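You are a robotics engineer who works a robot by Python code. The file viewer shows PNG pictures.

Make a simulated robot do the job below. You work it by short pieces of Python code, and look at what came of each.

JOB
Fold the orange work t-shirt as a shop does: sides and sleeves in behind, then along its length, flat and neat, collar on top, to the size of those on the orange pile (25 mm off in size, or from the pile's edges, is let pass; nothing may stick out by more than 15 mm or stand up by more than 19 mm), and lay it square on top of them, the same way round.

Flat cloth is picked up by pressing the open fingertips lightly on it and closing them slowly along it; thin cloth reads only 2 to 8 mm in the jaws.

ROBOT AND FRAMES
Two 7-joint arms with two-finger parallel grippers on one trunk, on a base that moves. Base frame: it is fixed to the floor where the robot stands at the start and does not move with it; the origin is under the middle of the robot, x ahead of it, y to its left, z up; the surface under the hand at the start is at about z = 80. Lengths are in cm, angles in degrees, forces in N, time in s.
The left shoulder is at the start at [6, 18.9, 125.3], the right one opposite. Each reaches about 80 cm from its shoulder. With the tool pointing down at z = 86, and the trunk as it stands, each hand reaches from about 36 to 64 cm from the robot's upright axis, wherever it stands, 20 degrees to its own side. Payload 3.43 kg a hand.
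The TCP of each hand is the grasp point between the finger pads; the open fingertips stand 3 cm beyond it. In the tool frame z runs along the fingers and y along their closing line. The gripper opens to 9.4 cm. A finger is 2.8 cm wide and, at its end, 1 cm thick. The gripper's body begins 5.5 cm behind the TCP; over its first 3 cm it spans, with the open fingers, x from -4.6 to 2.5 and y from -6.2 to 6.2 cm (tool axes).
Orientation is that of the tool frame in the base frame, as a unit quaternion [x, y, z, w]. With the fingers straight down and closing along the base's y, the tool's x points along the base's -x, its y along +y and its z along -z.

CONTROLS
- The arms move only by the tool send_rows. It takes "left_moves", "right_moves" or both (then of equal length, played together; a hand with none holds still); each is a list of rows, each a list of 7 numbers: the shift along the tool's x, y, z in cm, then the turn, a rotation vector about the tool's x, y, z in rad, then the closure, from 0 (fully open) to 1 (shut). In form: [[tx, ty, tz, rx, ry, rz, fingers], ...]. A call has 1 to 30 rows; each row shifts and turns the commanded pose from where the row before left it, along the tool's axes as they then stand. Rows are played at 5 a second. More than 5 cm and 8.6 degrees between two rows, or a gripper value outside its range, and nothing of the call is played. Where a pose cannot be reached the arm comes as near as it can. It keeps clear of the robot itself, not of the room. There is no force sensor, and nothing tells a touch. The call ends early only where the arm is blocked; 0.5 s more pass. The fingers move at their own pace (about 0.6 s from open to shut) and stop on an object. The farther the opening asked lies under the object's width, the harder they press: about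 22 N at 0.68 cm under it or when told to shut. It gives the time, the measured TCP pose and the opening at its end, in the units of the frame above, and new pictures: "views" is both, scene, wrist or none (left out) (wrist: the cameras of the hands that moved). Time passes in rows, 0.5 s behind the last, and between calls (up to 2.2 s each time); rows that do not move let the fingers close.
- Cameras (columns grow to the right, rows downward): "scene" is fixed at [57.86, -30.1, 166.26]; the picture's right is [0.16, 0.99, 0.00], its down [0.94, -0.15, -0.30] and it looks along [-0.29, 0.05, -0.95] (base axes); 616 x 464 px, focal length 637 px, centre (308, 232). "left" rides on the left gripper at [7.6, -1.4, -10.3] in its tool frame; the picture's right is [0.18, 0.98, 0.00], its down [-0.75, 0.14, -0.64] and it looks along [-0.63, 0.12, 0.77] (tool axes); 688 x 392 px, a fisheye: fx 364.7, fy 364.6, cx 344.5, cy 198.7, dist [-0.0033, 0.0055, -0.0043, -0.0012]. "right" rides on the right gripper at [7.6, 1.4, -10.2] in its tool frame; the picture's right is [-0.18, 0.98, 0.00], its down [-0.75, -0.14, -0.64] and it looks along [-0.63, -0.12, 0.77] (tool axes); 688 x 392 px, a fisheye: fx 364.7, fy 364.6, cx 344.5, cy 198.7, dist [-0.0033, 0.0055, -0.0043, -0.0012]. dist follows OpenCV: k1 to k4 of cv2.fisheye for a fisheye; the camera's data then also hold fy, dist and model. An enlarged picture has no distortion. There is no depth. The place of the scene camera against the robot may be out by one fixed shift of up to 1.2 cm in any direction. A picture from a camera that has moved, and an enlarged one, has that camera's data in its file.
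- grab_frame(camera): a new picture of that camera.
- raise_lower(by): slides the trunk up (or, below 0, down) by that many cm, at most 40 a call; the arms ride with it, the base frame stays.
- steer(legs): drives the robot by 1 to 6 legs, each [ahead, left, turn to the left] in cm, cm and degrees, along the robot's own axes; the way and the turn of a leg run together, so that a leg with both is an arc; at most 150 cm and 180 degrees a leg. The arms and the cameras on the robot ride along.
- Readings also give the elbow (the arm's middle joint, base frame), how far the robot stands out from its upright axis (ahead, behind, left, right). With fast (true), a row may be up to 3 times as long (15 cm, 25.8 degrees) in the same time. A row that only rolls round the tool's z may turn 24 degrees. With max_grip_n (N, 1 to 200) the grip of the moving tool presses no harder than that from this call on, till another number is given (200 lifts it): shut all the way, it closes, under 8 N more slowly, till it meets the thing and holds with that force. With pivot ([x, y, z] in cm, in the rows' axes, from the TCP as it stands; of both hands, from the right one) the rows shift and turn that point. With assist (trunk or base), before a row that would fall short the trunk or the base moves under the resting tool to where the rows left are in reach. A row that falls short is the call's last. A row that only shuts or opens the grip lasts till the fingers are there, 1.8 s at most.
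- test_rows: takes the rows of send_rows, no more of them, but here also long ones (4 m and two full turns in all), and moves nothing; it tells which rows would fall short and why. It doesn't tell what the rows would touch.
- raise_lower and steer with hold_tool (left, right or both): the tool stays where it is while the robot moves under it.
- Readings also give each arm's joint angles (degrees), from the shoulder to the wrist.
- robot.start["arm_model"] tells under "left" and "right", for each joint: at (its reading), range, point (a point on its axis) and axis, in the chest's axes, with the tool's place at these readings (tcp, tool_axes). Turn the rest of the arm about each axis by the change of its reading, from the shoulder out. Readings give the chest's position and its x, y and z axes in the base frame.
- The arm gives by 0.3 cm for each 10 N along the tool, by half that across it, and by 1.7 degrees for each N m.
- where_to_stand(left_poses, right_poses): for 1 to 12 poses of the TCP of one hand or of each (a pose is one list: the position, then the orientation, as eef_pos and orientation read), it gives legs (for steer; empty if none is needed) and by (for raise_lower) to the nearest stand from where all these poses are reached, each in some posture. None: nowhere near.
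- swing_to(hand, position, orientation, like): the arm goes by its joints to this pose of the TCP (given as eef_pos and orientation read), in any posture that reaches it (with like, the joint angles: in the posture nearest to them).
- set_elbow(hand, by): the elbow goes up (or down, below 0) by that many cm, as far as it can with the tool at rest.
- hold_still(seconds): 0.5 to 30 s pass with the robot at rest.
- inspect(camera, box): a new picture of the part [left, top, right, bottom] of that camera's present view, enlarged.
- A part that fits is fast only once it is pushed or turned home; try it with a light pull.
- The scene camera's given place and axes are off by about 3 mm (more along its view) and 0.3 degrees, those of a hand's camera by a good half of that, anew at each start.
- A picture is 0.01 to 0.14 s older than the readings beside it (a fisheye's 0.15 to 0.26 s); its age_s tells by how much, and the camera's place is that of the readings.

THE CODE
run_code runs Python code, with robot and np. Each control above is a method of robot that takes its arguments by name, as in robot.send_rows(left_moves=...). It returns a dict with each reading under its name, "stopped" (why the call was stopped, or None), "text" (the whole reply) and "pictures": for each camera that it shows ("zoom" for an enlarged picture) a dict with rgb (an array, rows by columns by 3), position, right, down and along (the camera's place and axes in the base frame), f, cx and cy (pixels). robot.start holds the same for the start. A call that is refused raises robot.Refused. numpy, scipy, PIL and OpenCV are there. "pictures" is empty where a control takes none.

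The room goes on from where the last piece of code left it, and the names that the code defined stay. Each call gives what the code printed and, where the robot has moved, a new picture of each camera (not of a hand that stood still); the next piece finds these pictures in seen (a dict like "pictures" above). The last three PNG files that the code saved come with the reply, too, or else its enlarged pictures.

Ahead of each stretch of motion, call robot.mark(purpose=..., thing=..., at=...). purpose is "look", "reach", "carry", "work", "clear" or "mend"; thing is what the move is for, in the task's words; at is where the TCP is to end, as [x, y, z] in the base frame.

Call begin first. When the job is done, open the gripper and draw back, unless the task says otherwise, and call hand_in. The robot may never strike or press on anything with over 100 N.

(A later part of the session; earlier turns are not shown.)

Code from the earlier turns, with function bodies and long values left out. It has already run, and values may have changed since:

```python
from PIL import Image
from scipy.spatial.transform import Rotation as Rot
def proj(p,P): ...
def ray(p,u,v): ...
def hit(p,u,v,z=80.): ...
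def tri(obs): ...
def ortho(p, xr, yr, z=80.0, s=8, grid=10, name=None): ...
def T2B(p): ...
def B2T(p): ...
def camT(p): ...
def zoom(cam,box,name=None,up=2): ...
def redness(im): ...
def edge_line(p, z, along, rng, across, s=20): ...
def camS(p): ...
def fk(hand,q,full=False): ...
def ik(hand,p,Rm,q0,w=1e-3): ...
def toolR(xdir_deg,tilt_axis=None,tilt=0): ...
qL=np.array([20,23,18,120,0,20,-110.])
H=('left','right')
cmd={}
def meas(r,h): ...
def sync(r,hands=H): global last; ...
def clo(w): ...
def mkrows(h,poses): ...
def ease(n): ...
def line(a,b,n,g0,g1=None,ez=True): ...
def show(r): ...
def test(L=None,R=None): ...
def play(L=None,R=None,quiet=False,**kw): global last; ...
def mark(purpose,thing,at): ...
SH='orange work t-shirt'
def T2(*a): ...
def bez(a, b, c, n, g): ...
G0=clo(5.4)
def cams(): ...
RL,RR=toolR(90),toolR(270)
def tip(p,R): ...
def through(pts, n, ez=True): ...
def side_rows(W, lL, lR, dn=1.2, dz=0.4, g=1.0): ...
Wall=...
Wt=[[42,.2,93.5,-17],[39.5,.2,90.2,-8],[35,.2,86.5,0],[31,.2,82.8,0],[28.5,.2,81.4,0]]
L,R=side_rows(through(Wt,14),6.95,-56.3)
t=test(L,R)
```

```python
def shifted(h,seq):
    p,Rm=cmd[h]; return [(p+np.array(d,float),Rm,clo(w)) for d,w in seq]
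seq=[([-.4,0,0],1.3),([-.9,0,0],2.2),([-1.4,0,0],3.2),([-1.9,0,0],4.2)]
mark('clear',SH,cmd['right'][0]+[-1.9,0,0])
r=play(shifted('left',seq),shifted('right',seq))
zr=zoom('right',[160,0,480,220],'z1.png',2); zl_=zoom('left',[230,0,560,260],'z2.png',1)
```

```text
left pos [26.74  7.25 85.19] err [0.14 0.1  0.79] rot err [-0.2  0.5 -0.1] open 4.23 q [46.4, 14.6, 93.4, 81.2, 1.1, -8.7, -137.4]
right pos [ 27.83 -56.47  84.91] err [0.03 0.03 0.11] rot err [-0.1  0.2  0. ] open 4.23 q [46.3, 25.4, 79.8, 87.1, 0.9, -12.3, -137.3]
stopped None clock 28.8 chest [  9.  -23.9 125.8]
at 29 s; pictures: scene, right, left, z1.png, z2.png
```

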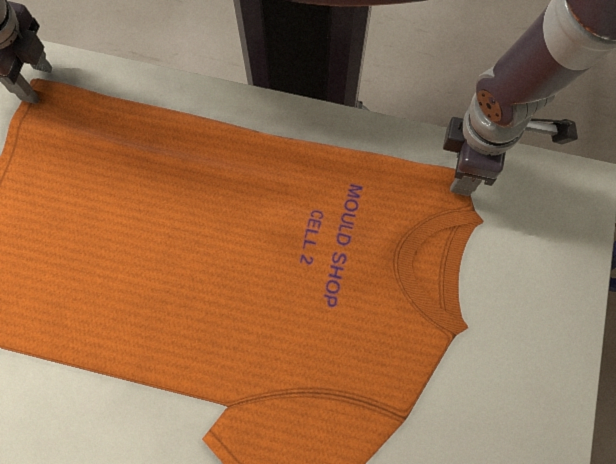

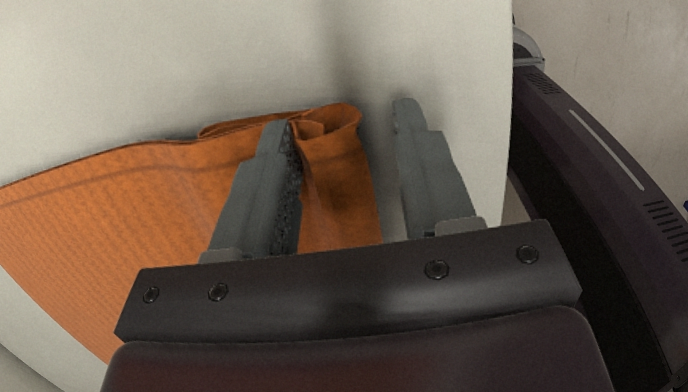

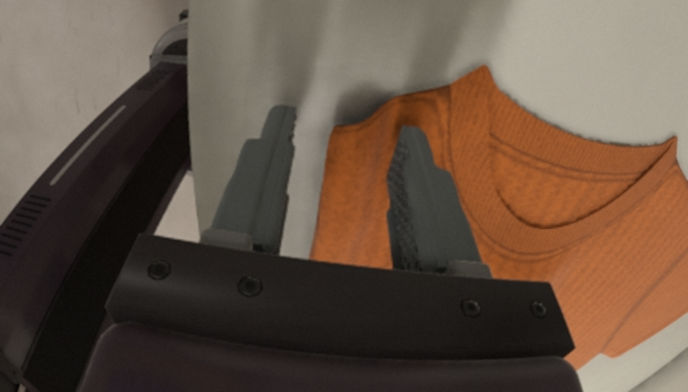

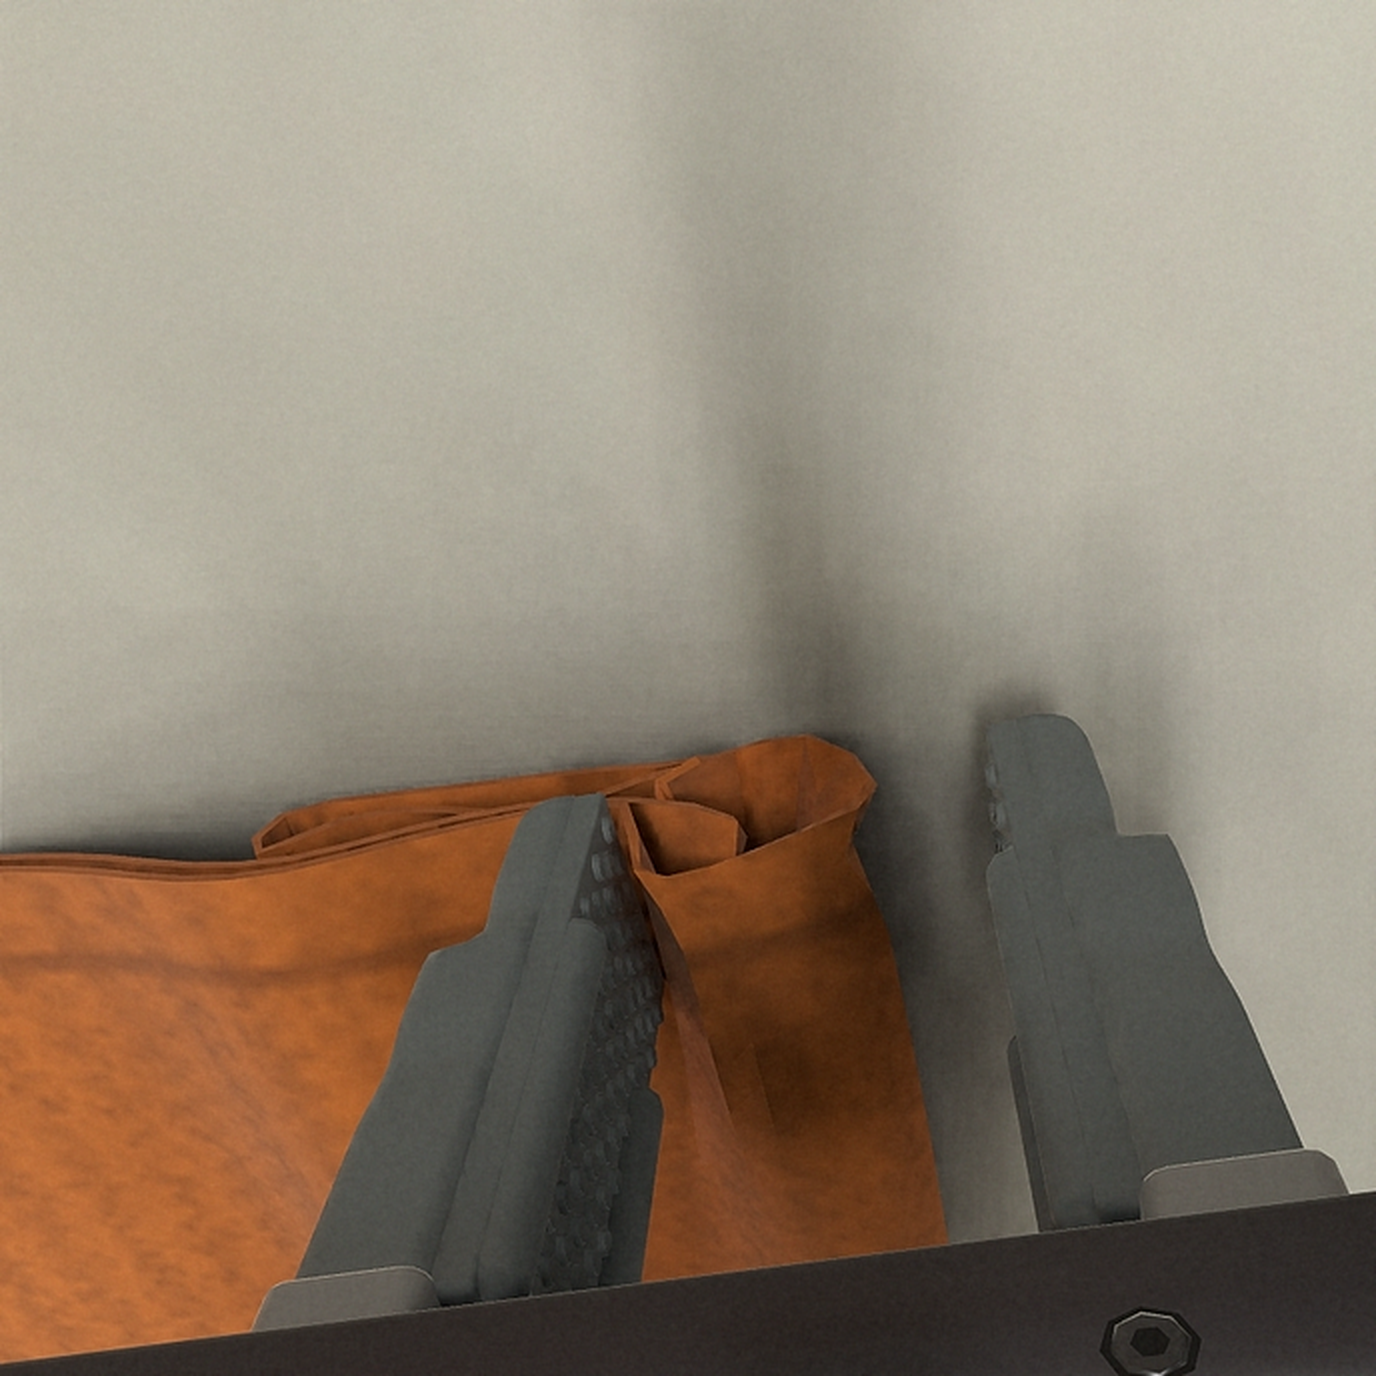

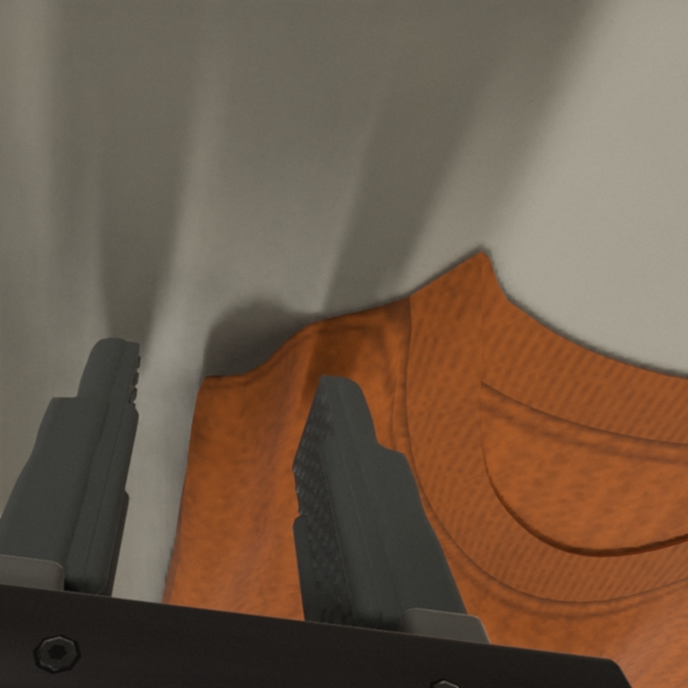

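```python
seqR=[([-.8,0,0.1],4.8),([-1.7,0,0.4],5.4),([-2.3,0,1.4],5.4),([-2.0,0,3.2],5.4),([-.5,0,5.5],5.4),([2.5,0,7.5],5.4)]
seqL=[([-.3,0,0.6],4.8),([-.5,0,1.6],5.4),([-.6,0,2.8],5.4),([-.3,0,4.2],5.4),([.8,0,6],5.4),([2.8,0,7.5],5.4)]
L,R=shifted('left',seqL),shifted('right',seqR)
t=test(L,R);print(t)
mark('clear',SH,R[-1][0])
r=play(L,R)
zr=zoom('right',[200,0,480,160],'z1.png',1)
S1=camS(robot.grab_frame(camera='scene')['pictures']['scene'])
ortho(S1,(18,78),(-62,22),z=80.7,s=16,grid=5,name='o.png');
```

```text
every row is in reach
left pos [29.69  7.29 92.63] err [0.29 0.14 0.73] rot err [-0.1  0.6  0. ] open 5.37 q [40.1, 3.0, 79.2, 100.4, 7.9, -2.1, -137.8]
right pos [ 30.28 -56.35  92.37] err [-0.02  0.15  0.07] rot err [-0.1  0.2  0. ] open 5.4 q [41.3, 9.9, 72.3, 101.9, 1.5, -4.1, -133.0]
stopped None clock 30.5 chest [  9.1 -23.9 125.8]
at 30 s; pictures: scene, right, left, z1.png, o.png
```

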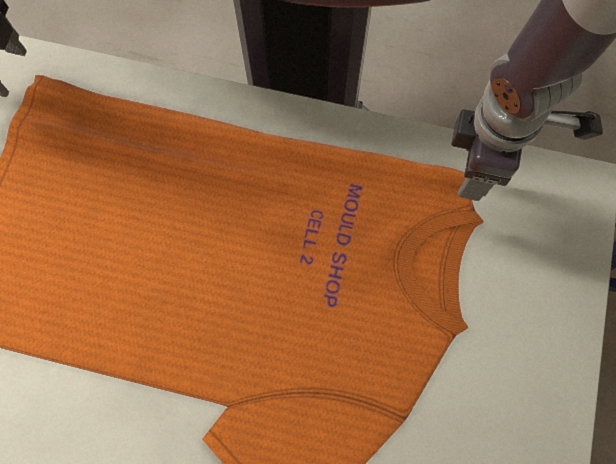

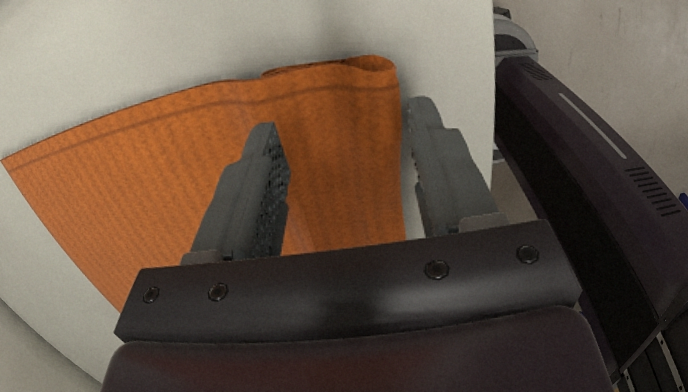

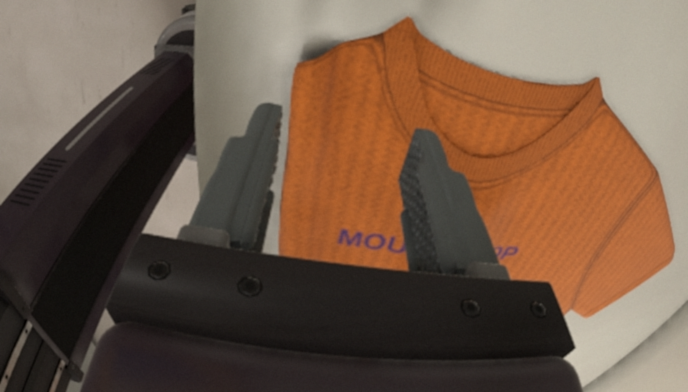

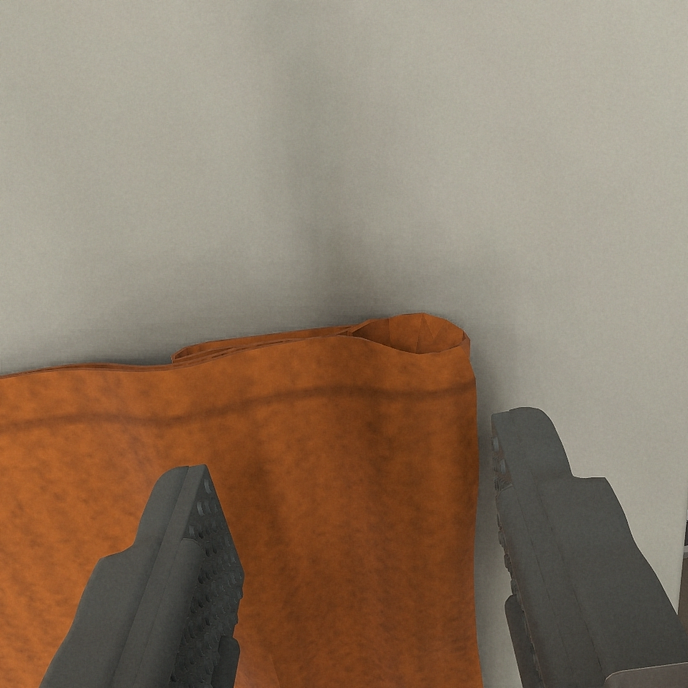

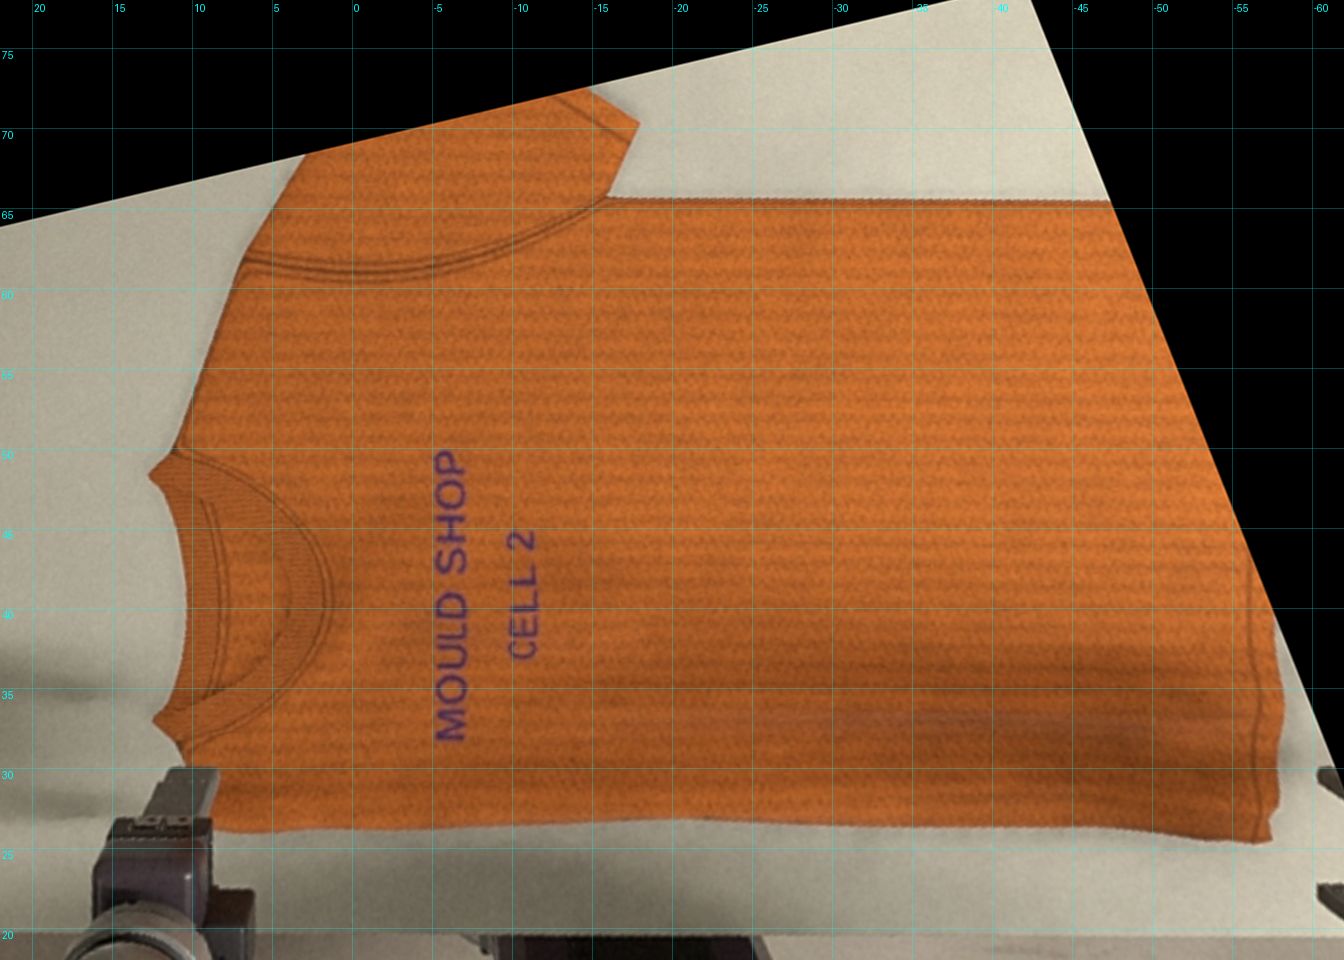

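```python
def far_pose(pL,pR,aL,aR,inL=0.,inR=0.):
    # pL,pR: fingertip places when flat (told); aL,aR: offsets of the bend line toward the robot; in*: extra shift toward the robot
    A=np.array([pL[0]-aL,pL[1]]);B=np.array([pR[0]-aR,pR[1]]); b=(A-B)/np.linalg.norm(A-B); m=np.array([-b[1],b[0]])
    if m[0]>0: m=-m
    out=[]
    for p,Q,ex in ((pL,A,inL),(pR,B,inR)):
        d=(Q-np.array(p[:2]))@m; f=np.array(p[:2])+(d+ex)*m; out.append(np.array([f[0],f[1],p[2]+d]))
    return out
def pair_from_tips(tL,tR,ref,tilt=0,g=1.):
    # tool x follows the line between the hands (relative to the told line 'ref' at the pinch)
    d=(tL-tR)/np.linalg.norm(tL-tR); d0=ref/np.linalg.norm(ref)
    yaw=np.arctan2(-d[0],d[1])-np.arctan2(-d0[0],d0[1]); pit=np.arcsin(d[2])-np.arcsin(d0[2])
    M=Rot.from_euler('z',yaw).as_matrix()@Rot.from_euler('x',pit).as_matrix()
    return (*tip(tL,M@toolR(90,(0,1,0),tilt)),g),(*tip(tR,M@toolR(270,(0,1,0),tilt)),g)
pL=np.array([51.3,6.9,80.4]);pR=np.array([51.9,-56.3,80.8])
tL,tR=far_pose(pL,pR,26,15,-1.5,-1.5); print(tL,tR)
for bn in (3,0,-2):
  for tilt in (0,15):
    a,b=pair_from_tips(tL,tR,pL-pR,tilt)
    o=np.array([bn,-23.9,125.5])
    print(bn,tilt,'top',*[(q.round(0),round(e,2)) for q,e in (ik('left',a[0]-o,a[1],qL),ik('right',b[0]-o,b[1],qL))])
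  print(bn,'pinch',*[(q.round(0),round(e,2)) for q,e in (ik('left',np.array([53.8,6.9,83.2])-o,RL,qL),ik('right',np.array([54.4,-56.3,83.5])-o,RR,qL))])
```

```text
[ 27.62270976   2.55416825 105.97281302] [ 38.86421335 -58.69264439  95.55354597]
3 0 top (array([ 10., -10.,  37., 134., -29.,  21., -63.]), np.float64(0.0)) (array([  33.,   38.,   21.,  104.,   17.,   25., -149.]), np.float64(0.0))
3 15 top (array([ 10.,  11.,  20., 131., -17.,  34., -73.]), np.float64(0.0)) (array([  27.,   47.,   13.,   96.,   -2.,   42., -127.]), np.float64(0.0))
3 pinch (array([  15.,   78.,    8.,   69.,   -0.,   26., -105.]), np.float64(0.0)) (array([  17.,   79.,    6.,   66.,    0.,   28., -107.]), np.float64(0.0))
0 0 top (array([  9.,  -2.,  32., 130., -27.,  22., -63.]), np.float64(0.0)) (array([  31.,   42.,   17.,   99.,   16.,   29., -145.]), np.float64(0.0))
0 15 top (array([  9.,  15.,  18., 126., -16.,  38., -74.]), np.float64(0.0)) (array([  25.,   51.,   10.,   90.,   -1.,   46., -126.]), np.float64(0.0))
0 pinch (array([  14.,   84.,    4.,   60.,   -0.,   33., -104.]), np.float64(0.0)) (array([  16.,   86.,    2.,   57.,    0.,   36., -106.]), np.float64(0.0))
-2 0 top (array([  8.,   2.,  29., 128., -26.,  23., -64.]), np.float64(0.0)) (array([  29.,   45.,   15.,   96.,   15.,   31., -142.]), np.float64(0.0))
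-2 15 top (array([  9.,  18.,  16., 122., -15.,  40., -75.]), np.float64(0.0)) (array([  24.,   54.,    8.,   86.,   -1.,   50., -125.]), np.float64(0.0))
-2 pinch (array([  13.,   88.,    0.,   53.,   -0.,   38., -103.]), np.float64(0.0)) (array([  15.,   91.,   -1.,   49.,    0.,   42., -105.]), np.float64(0.0))
at 30 s; pictures: none, as the robot has not moved
```

```python
mark('reach',SH,[54.4,-56.3,83.6])
r=robot.steer(legs=[[-8,0,0]]); sync(r); show(r)
L=bez(cmd['left'],([53.8,6.9,84.5],RL),[52,6.9,93],12,G0)
R=bez(cmd['right'],([54.4,-56.3,84.9],RR),[53,-56.3,93],12,G0)
t=test(L,R);print(t)
if t.startswith('every'):
    r=play(L,R)
    C={k:camT(robot.grab_frame(camera=k)['pictures'][k]) for k in H}
    a=ortho(C['left'],(24,70),(-4,18),z=80.4,s=22,grid=2); b=ortho(C['right'],(24,70),(-64,-42),z=80.75,s=22,grid=2)
    Image.fromarray(np.hstack([a,b])).save('o.png')
```

```text
left pos [21.77  7.33 92.67] err [0. 0. 0.] rot err [0. 0. 0.] open 5.37 q [40.1, 2.4, 79.8, 100.0, 7.5, -1.7, -137.5]
right pos [ 22.42 -56.38  92.41] err [0. 0. 0.] rot err [0. 0. 0.] open 5.4 q [41.4, 9.9, 72.2, 102.0, 0.1, -4.0, -131.8]
stopped None clock 32.2 chest [  1.1 -23.9 125.8]
every row is in reach
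left pos [53.79  6.87 84.43] err [-0.01 -0.03 -0.07] rot err [-0.2 -0.   0. ] open 5.37 q [14.5, 76.7, 11.6, 61.8, 0.2, 29.7, -104.6]
right pos [ 54.3  -56.35  84.85] err [-0.1  -0.05 -0.05] rot err [-0.1  0.1  0.2] open 5.4 q [15.9, 69.7, 33.4, 38.9, -0.1, 38.0, -106.0]
stopped None clock 36.1 chest [  1.4 -23.9 126.1]
at 36 s; pictures: scene, right, left, o.png
```

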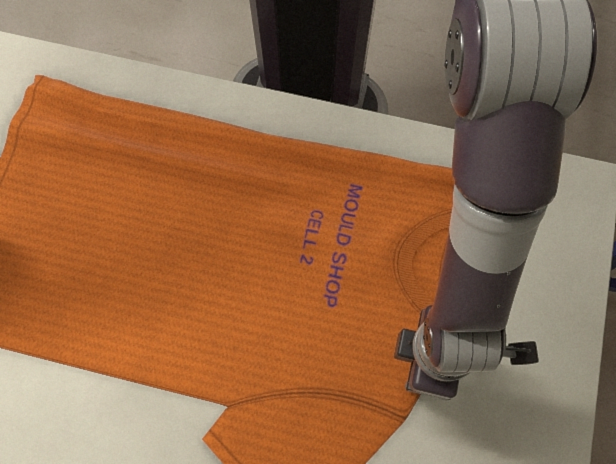

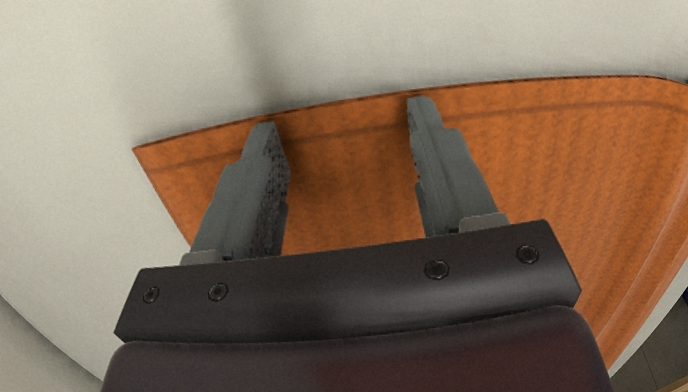

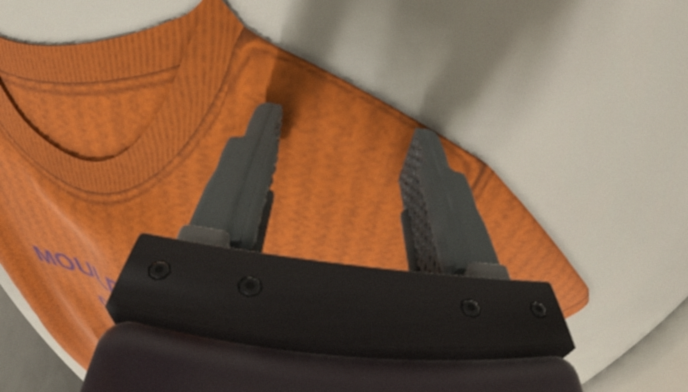

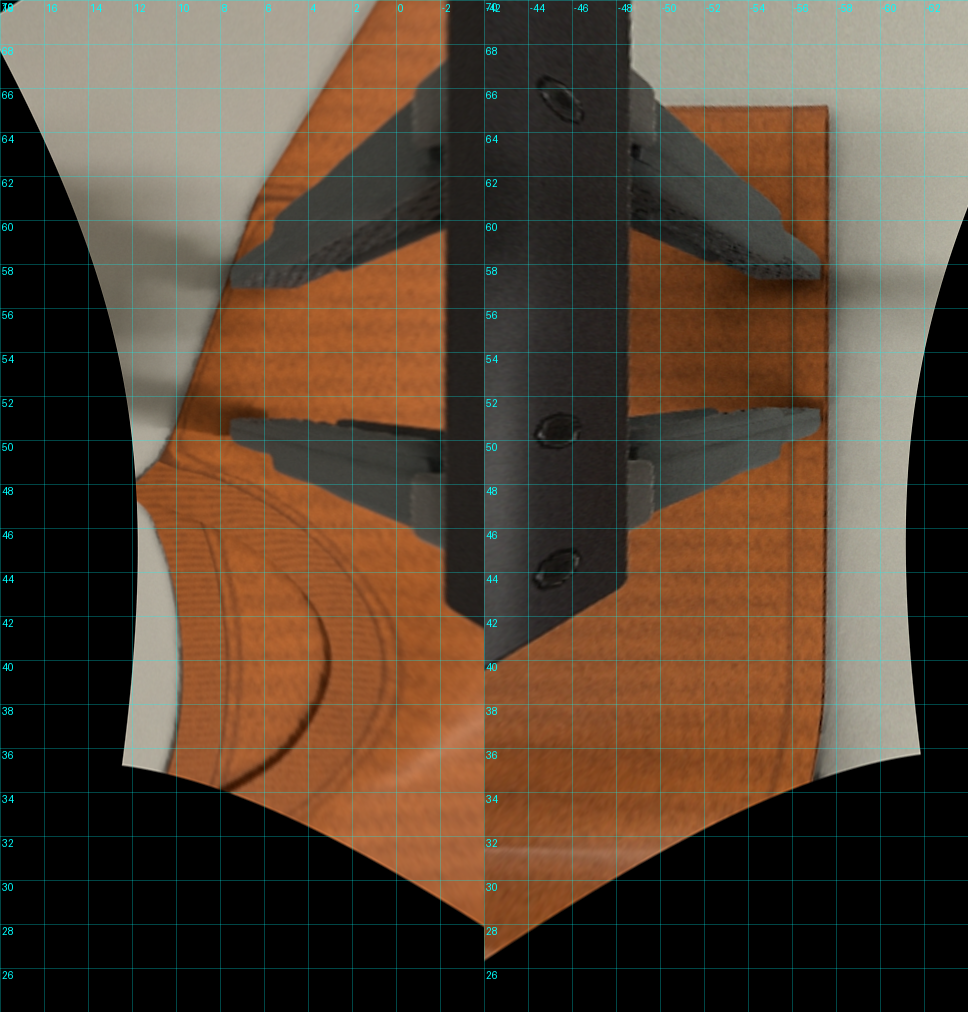

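```python
L=line(cmd['left'],([53.8,6.9,83.15],RL),4,G0); R=[(np.array(p),RR,G0) for p in ([53.9,-56.05,84.6],[53.65,-55.9,84.1],[53.65,-55.9,83.6],[53.65,-55.9,83.45])]
r=play(L,R)
eL=meas(r,'left')[0][2]-cmd['left'][0][2]; eR=meas(r,'right')[0][2]-cmd['right'][0][2]
print(eL,eR)
if 0.1<eL<0.55 and 0.1<eR<0.55:
    ws=[4.9,4.4,3.9,3.4,2.9,2.4,1.9,1.4,0.9,0,0]
    seq=[([-(5.4-max(w,.45))/2,0,0],w) for w in ws]
    r=play(shifted('left',seq),shifted('right',seq))
    zr=zoom('right',[220,30,460,200],'z1.png',1); zl_=zoom('left',[220,30,460,200],'z2.png',1)
```

```text
left pos [53.8   6.97 83.42] err [0.   0.07 0.27] rot err [-0.1 -0.1  0. ] open 5.37 q [14.5, 79.4, 10.9, 59.3, 0.2, 30.3, -104.5]
right pos [ 53.66 -55.94  84.01] err [ 0.01 -0.04  0.56] rot err [-0.2 -0.   0.2] open 5.43 q [15.6, 70.4, 34.0, 39.0, -0.4, 36.6, -105.5]
stopped None clock 37.2 chest [  1.1 -23.8 126.2]
0.269999999999996 0.5600000000000023
at 37 s; pictures: scene, right, left
```

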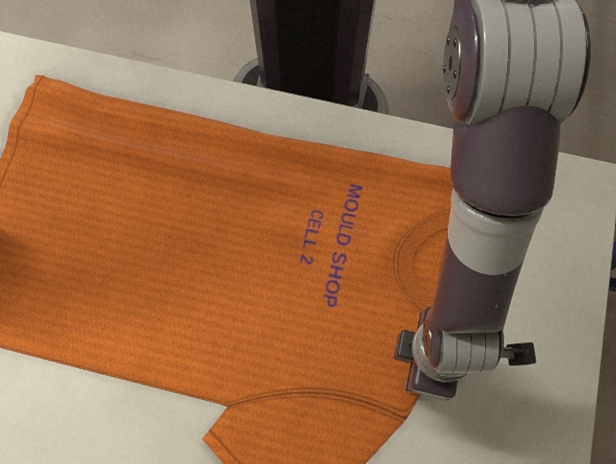

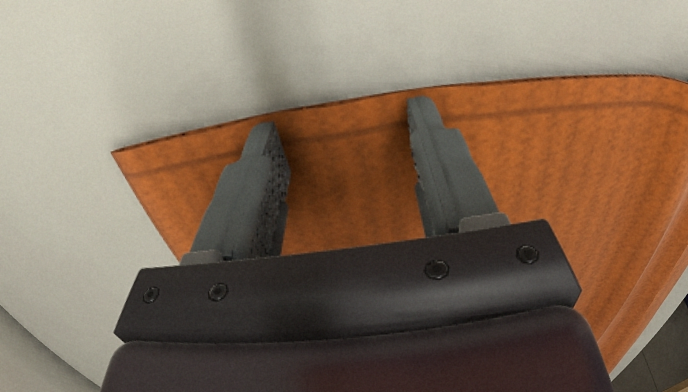

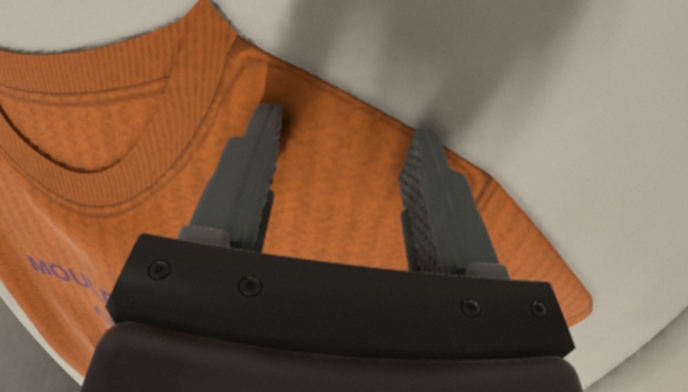

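```python
ws=[4.9,4.4,3.9,3.4,2.9,2.4,1.9,1.4,0.9,0,0]
r=play(shifted('left',[([-(5.4-max(w,.45))/2,0,0],w) for w in ws]),shifted('right',[([-(5.4-max(w,.45))/2,0,.22],w) for w in ws]))
zr=zoom('right',[260,50,420,170],'z1.png',1); zl_=zoom('left',[260,50,420,170],'z2.png',1)
```

```text
left pos [51.46  6.93 83.4 ] err [0.13 0.03 0.25] rot err [-0.  -0.4  0.2] open 0.42 q [15.3, 74.4, 14.9, 66.1, 0.2, 24.2, -105.1]
right pos [ 51.27 -55.91  84.02] err [ 0.1  -0.01  0.35] rot err [-0.  -0.4 -0.1] open 0.39 q [16.5, 63.9, 40.0, 44.8, 0.3, 30.8, -106.8]
stopped None clock 39.9 chest [  1.3 -23.9 126.1]
at 40 s; pictures: scene, right, left, z1.png, z2.png
```

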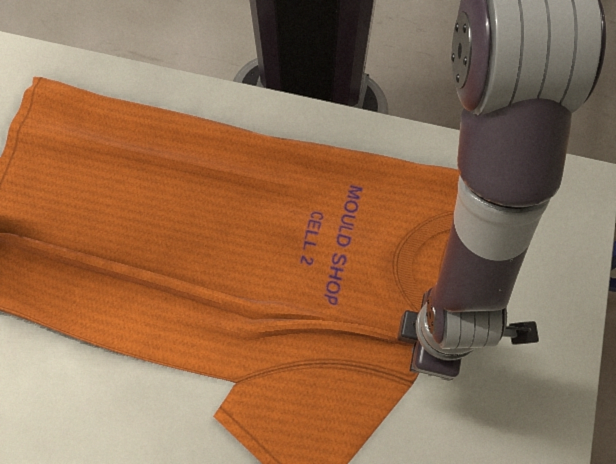

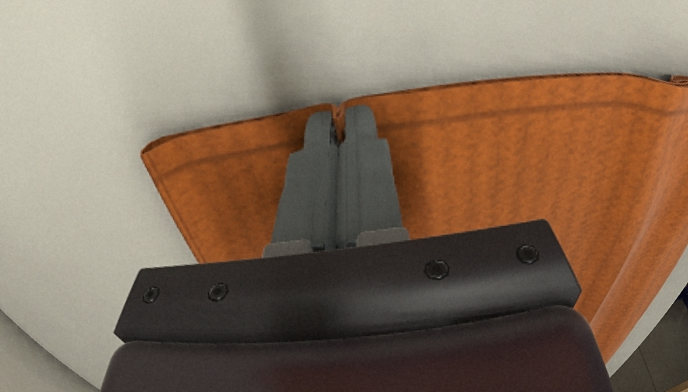

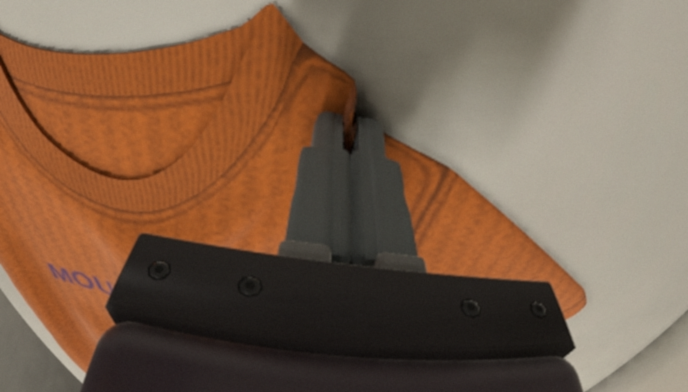

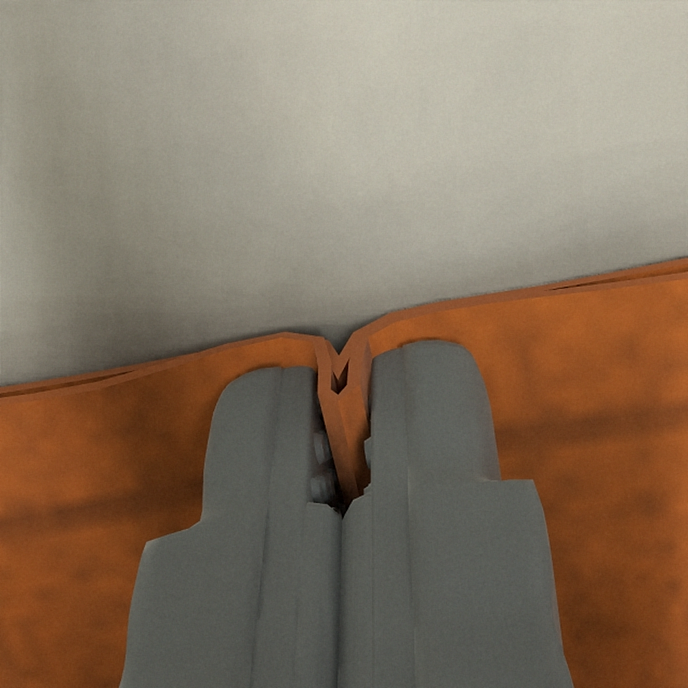

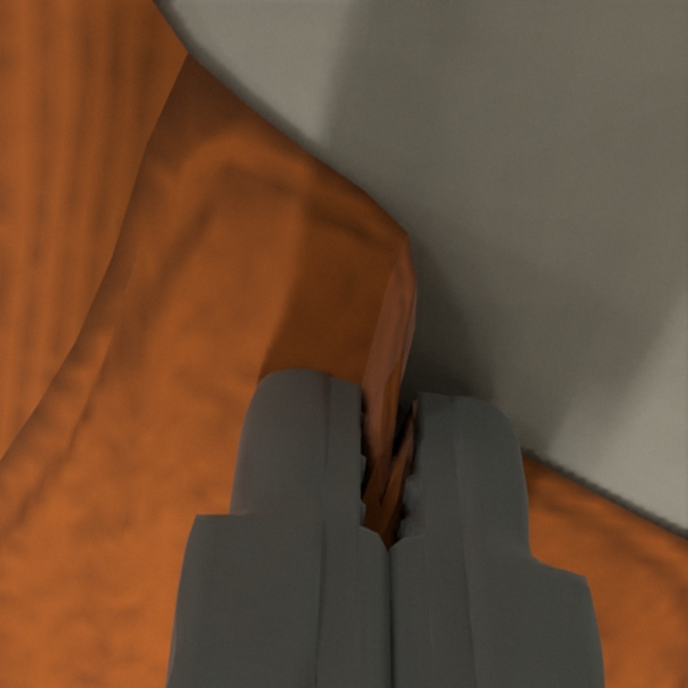

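```python
pL=np.array([51.33,6.9,80.35]);pR=np.array([51.2,-55.9,80.95])
def far_rows(ss,AL=25.8,AR=15.,ex=lambda s:-1.5*min(1,s*4),tilt=lambda s:0,dz=lambda s:0,spread=.2):
    L=[];R=[]
    for s_ in ss:
        sp=np.array([0,spread*min(1,s_*5+(0 if ss[0]<ss[-1] else 1)),0])
        tL,tR=far_pose(pL+sp,pR-sp,max(AL*s_,1e-3),max(AR*s_,1e-3),ex(s_),ex(s_))
        a,b=pair_from_tips(tL+[0,0,dz(s_)],tR+[0,0,dz(s_)],pL-pR,tilt(s_)); L.append(a);R.append(b)
    return L,R
tl=lambda s:8*s
L,R=far_rows(ease(18),tilt=tl); print(test(L,R))
mark('work',SH+': fold the far side and sleeve in behind',R[-1][0])
L,R=far_rows(ease(7)*.35,tilt=tl)
r=play(L,R)
zr=zoom('right',[240,20,440,170],'z1.png',2)
```

```text
every row is in reach
left pos [44.01  6.46 92.38] err [ 0.02 -0.04  0.02] rot err [-0.1  0.1  0. ] open 0.42 q [15.4, 49.3, 23.3, 91.0, -12.1, 18.8, -90.3]
right pos [ 47.56 -56.49  89.22] err [-0.06 -0.    0.04] rot err [-0.3 -0.1 -0.2] open 0.39 q [19.5, 49.5, 45.2, 56.0, 3.5, 32.9, -116.0]
stopped None clock 41.8 chest [  1.3 -23.9 126.1]
at 42 s; pictures: scene, right, left, z1.png
```

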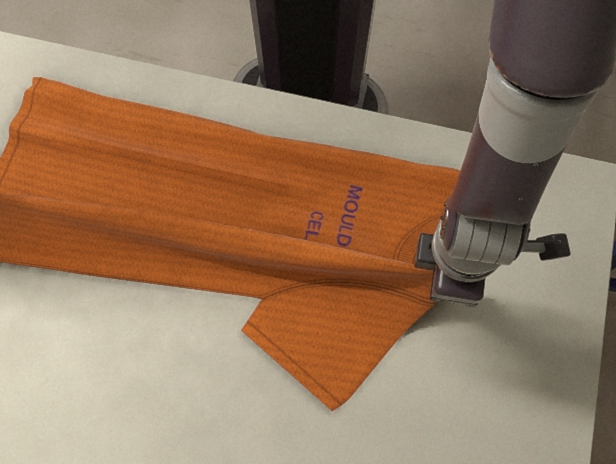

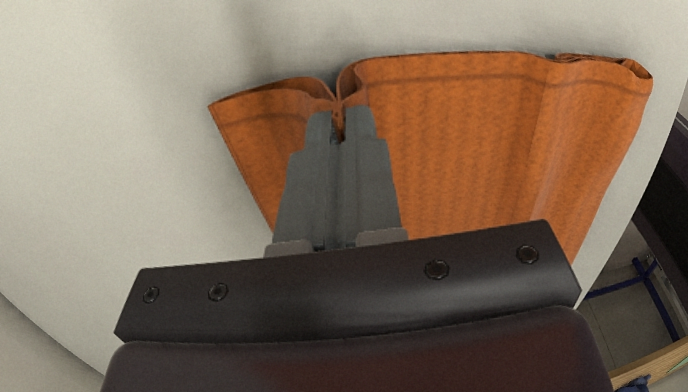

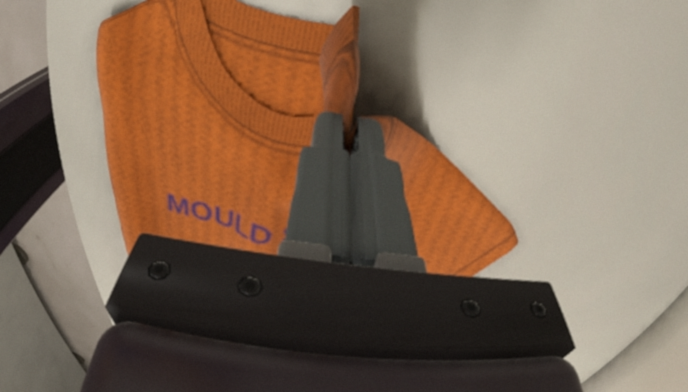

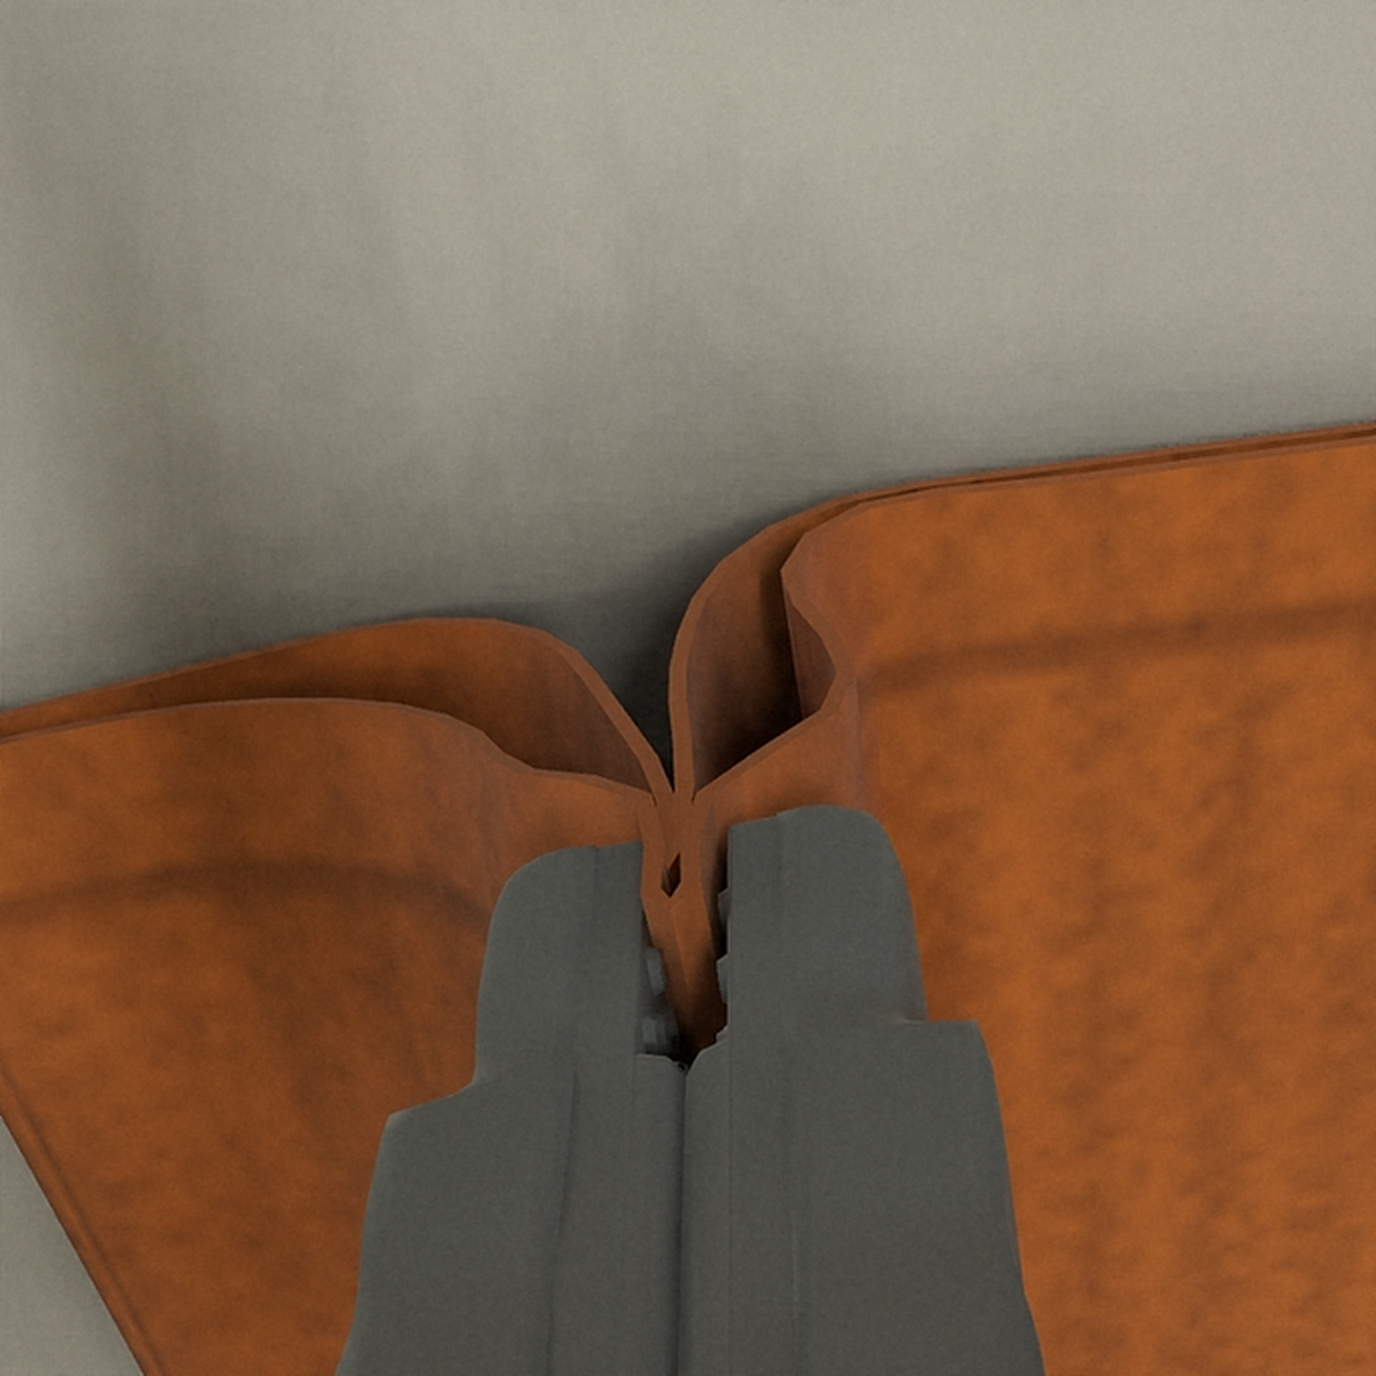

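```python
L,R=far_rows(.35+ease(13)*.65,tilt=tl)
r=play(L,R)
zr=zoom('right',[200,0,620,260],'z1.png',1); zl_=zoom('left',[160,0,480,260],'z2.png',1)
zs=robot.inspect(camera='scene',box=[200,80,560,350])['pictures']['zoom']; Image.fromarray(zs['rgb']).resize((1232,928),Image.LANCZOS).save('z3.png')
```

```text
left pos [ 28.26   2.58 108.7 ] err [ 0.04 -0.11 -0.02] rot err [ 0.1  0.1 -0.1] open 0.42 q [11.1, 4.4, 27.9, 128.2, -20.7, 28.9, -71.7]
right pos [ 38.5  -58.79  98.73] err [-0.09 -0.05  0.06] rot err [-0.1  0.1 -0.2] open 0.39 q [28.3, 24.6, 52.5, 72.4, 3.7, 42.9, -131.7]
stopped None clock 45.5 chest [  1.2 -24.  125.7]
at 47 s; pictures: scene, right, left, z1.png, z2.png, z3.png
```

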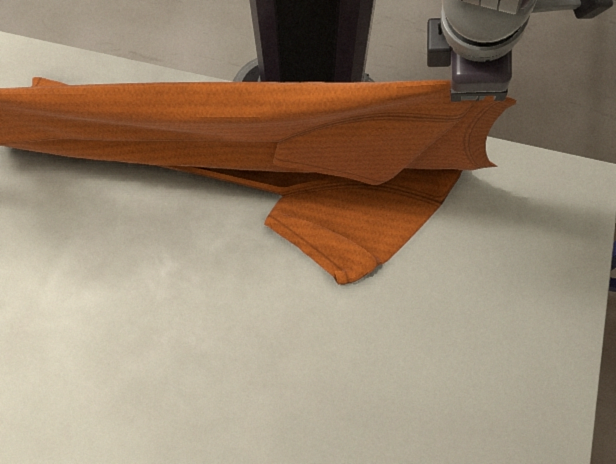

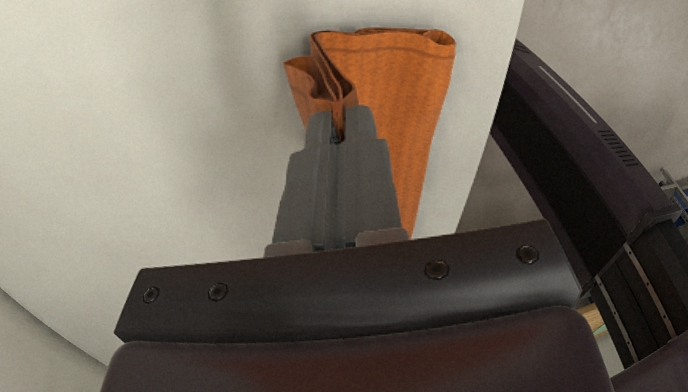

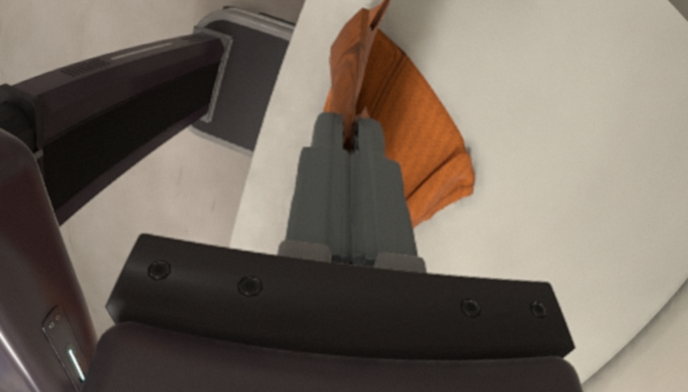

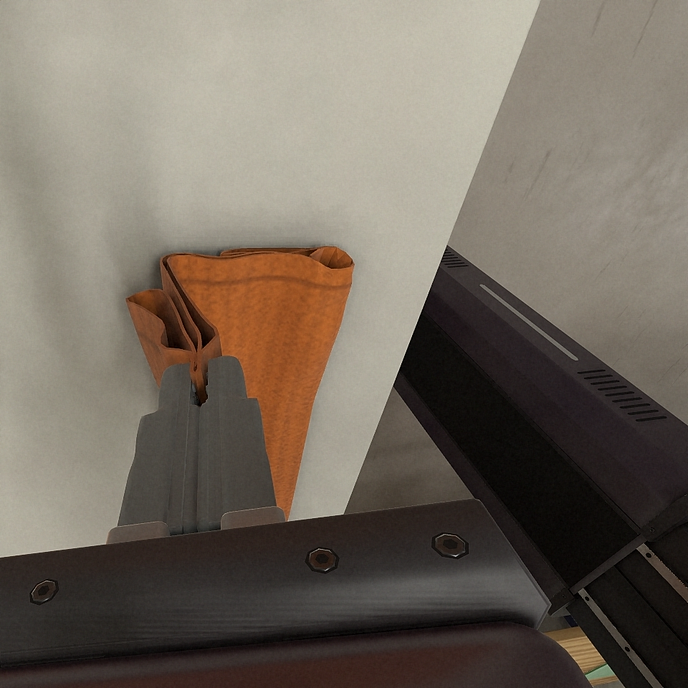

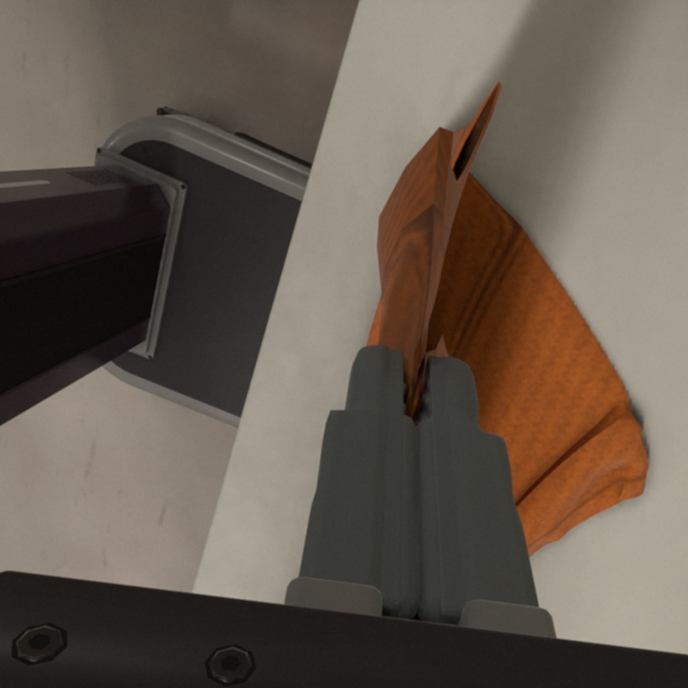

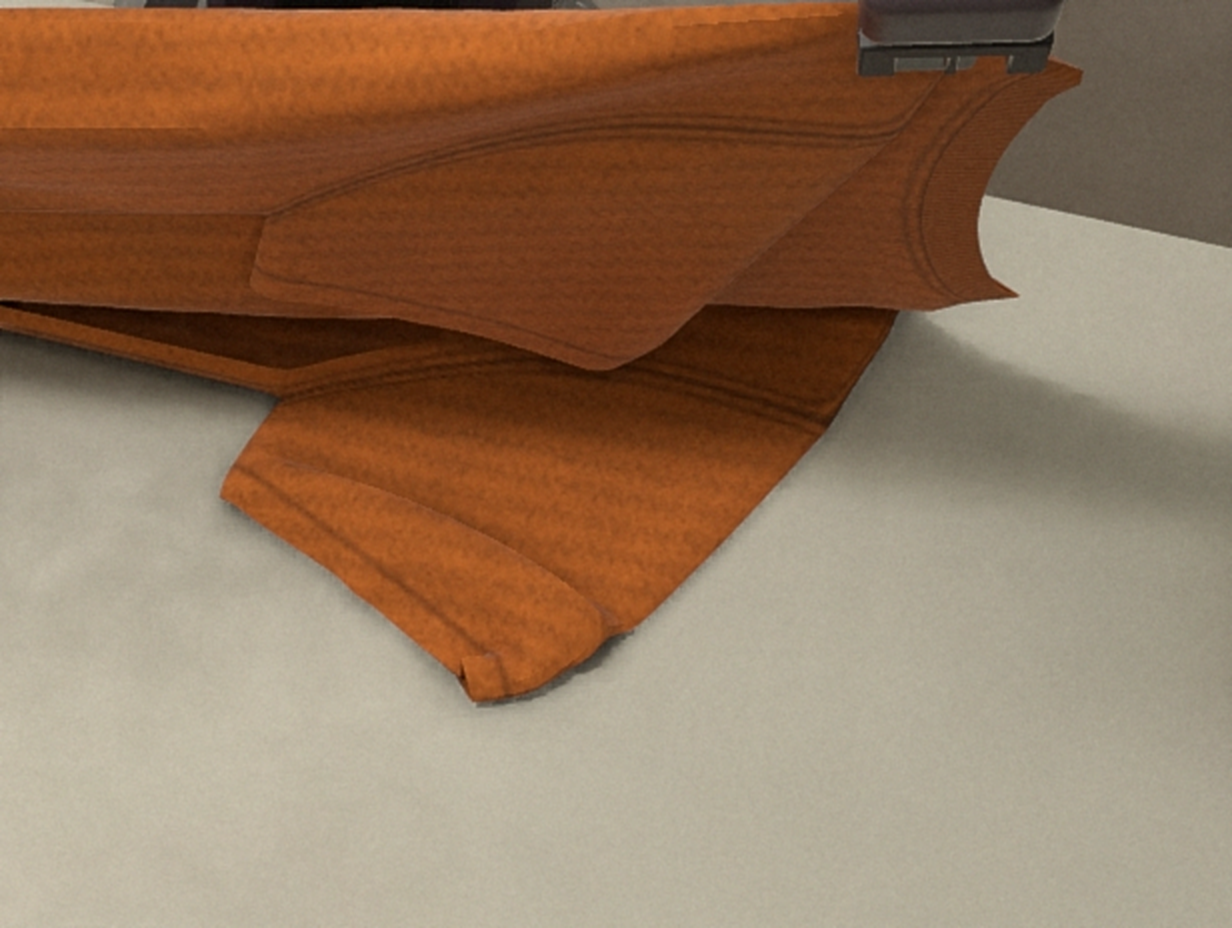

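```python
zsT=camS(zs); print(zsT['rgb'].shape)
def T3(a,b): 
    X,e=tri([(zsT,a[0]/2,a[1]/2),(zl_,*b)]); return X.round(1),e
print('far sleeve tip',T3((605,370),(441,337)))
print('near neck pt',T3((1018,296),(500,82)))
print('far neck pt',T3((1082,72),(443,128)))
print('near sleeve tip',T3((480,703),(643,492)))
print('near shoulder',T3((828,428),(524,230)))
for nm,(u,v) in dict(tip=(480,703),low=(221,494),pit=(277,398),sh=(828,428),pleat=(605,625)).items(): print(nm,hit(zsT,u/2,v/2,80.5).round(1))
z4=robot.inspect(camera='scene',box=[255,180,415,300])['pictures']['zoom']; Image.fromarray(z4['rgb']).resize((1232,928),Image.LANCZOS).save('z3.png')
z5=zoom('left',[380,110,500,240],'z2.png',1)
```

```text
(464, 616, 3)
far sleeve tip (array([29.5, -3.1, 75.9]), [array([ 0.1, -0.3]), array([0.5, 0.2])])
near neck pt (array([27.2, 11.3, 87.3]), [array([-6.3, -3.2]), array([  9.1, -12. ])])
far neck pt (array([ 26.5,   8.8, 103. ]), [array([-7.3, -4.6]), array([ 17.9, -20.3])])
near sleeve tip (array([46.1, -5.7, 80.1]), [array([-6. , -5.4]), array([ 8.5, -5.5])])
near shoulder (array([31.4,  6. , 80.3]), [array([-5.4, -3.9]), array([ 7.9, -7.4])])
tip [46.6 -5.2 80.5]
low [ 40.4 -17.5  80.5]
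pit [ 35.8 -16.3  80.5]
sh [31.7  6.4 80.5]
pleat [42.2 -0.9 80.5]
at 47 s; pictures: z3.png, z2.png
```

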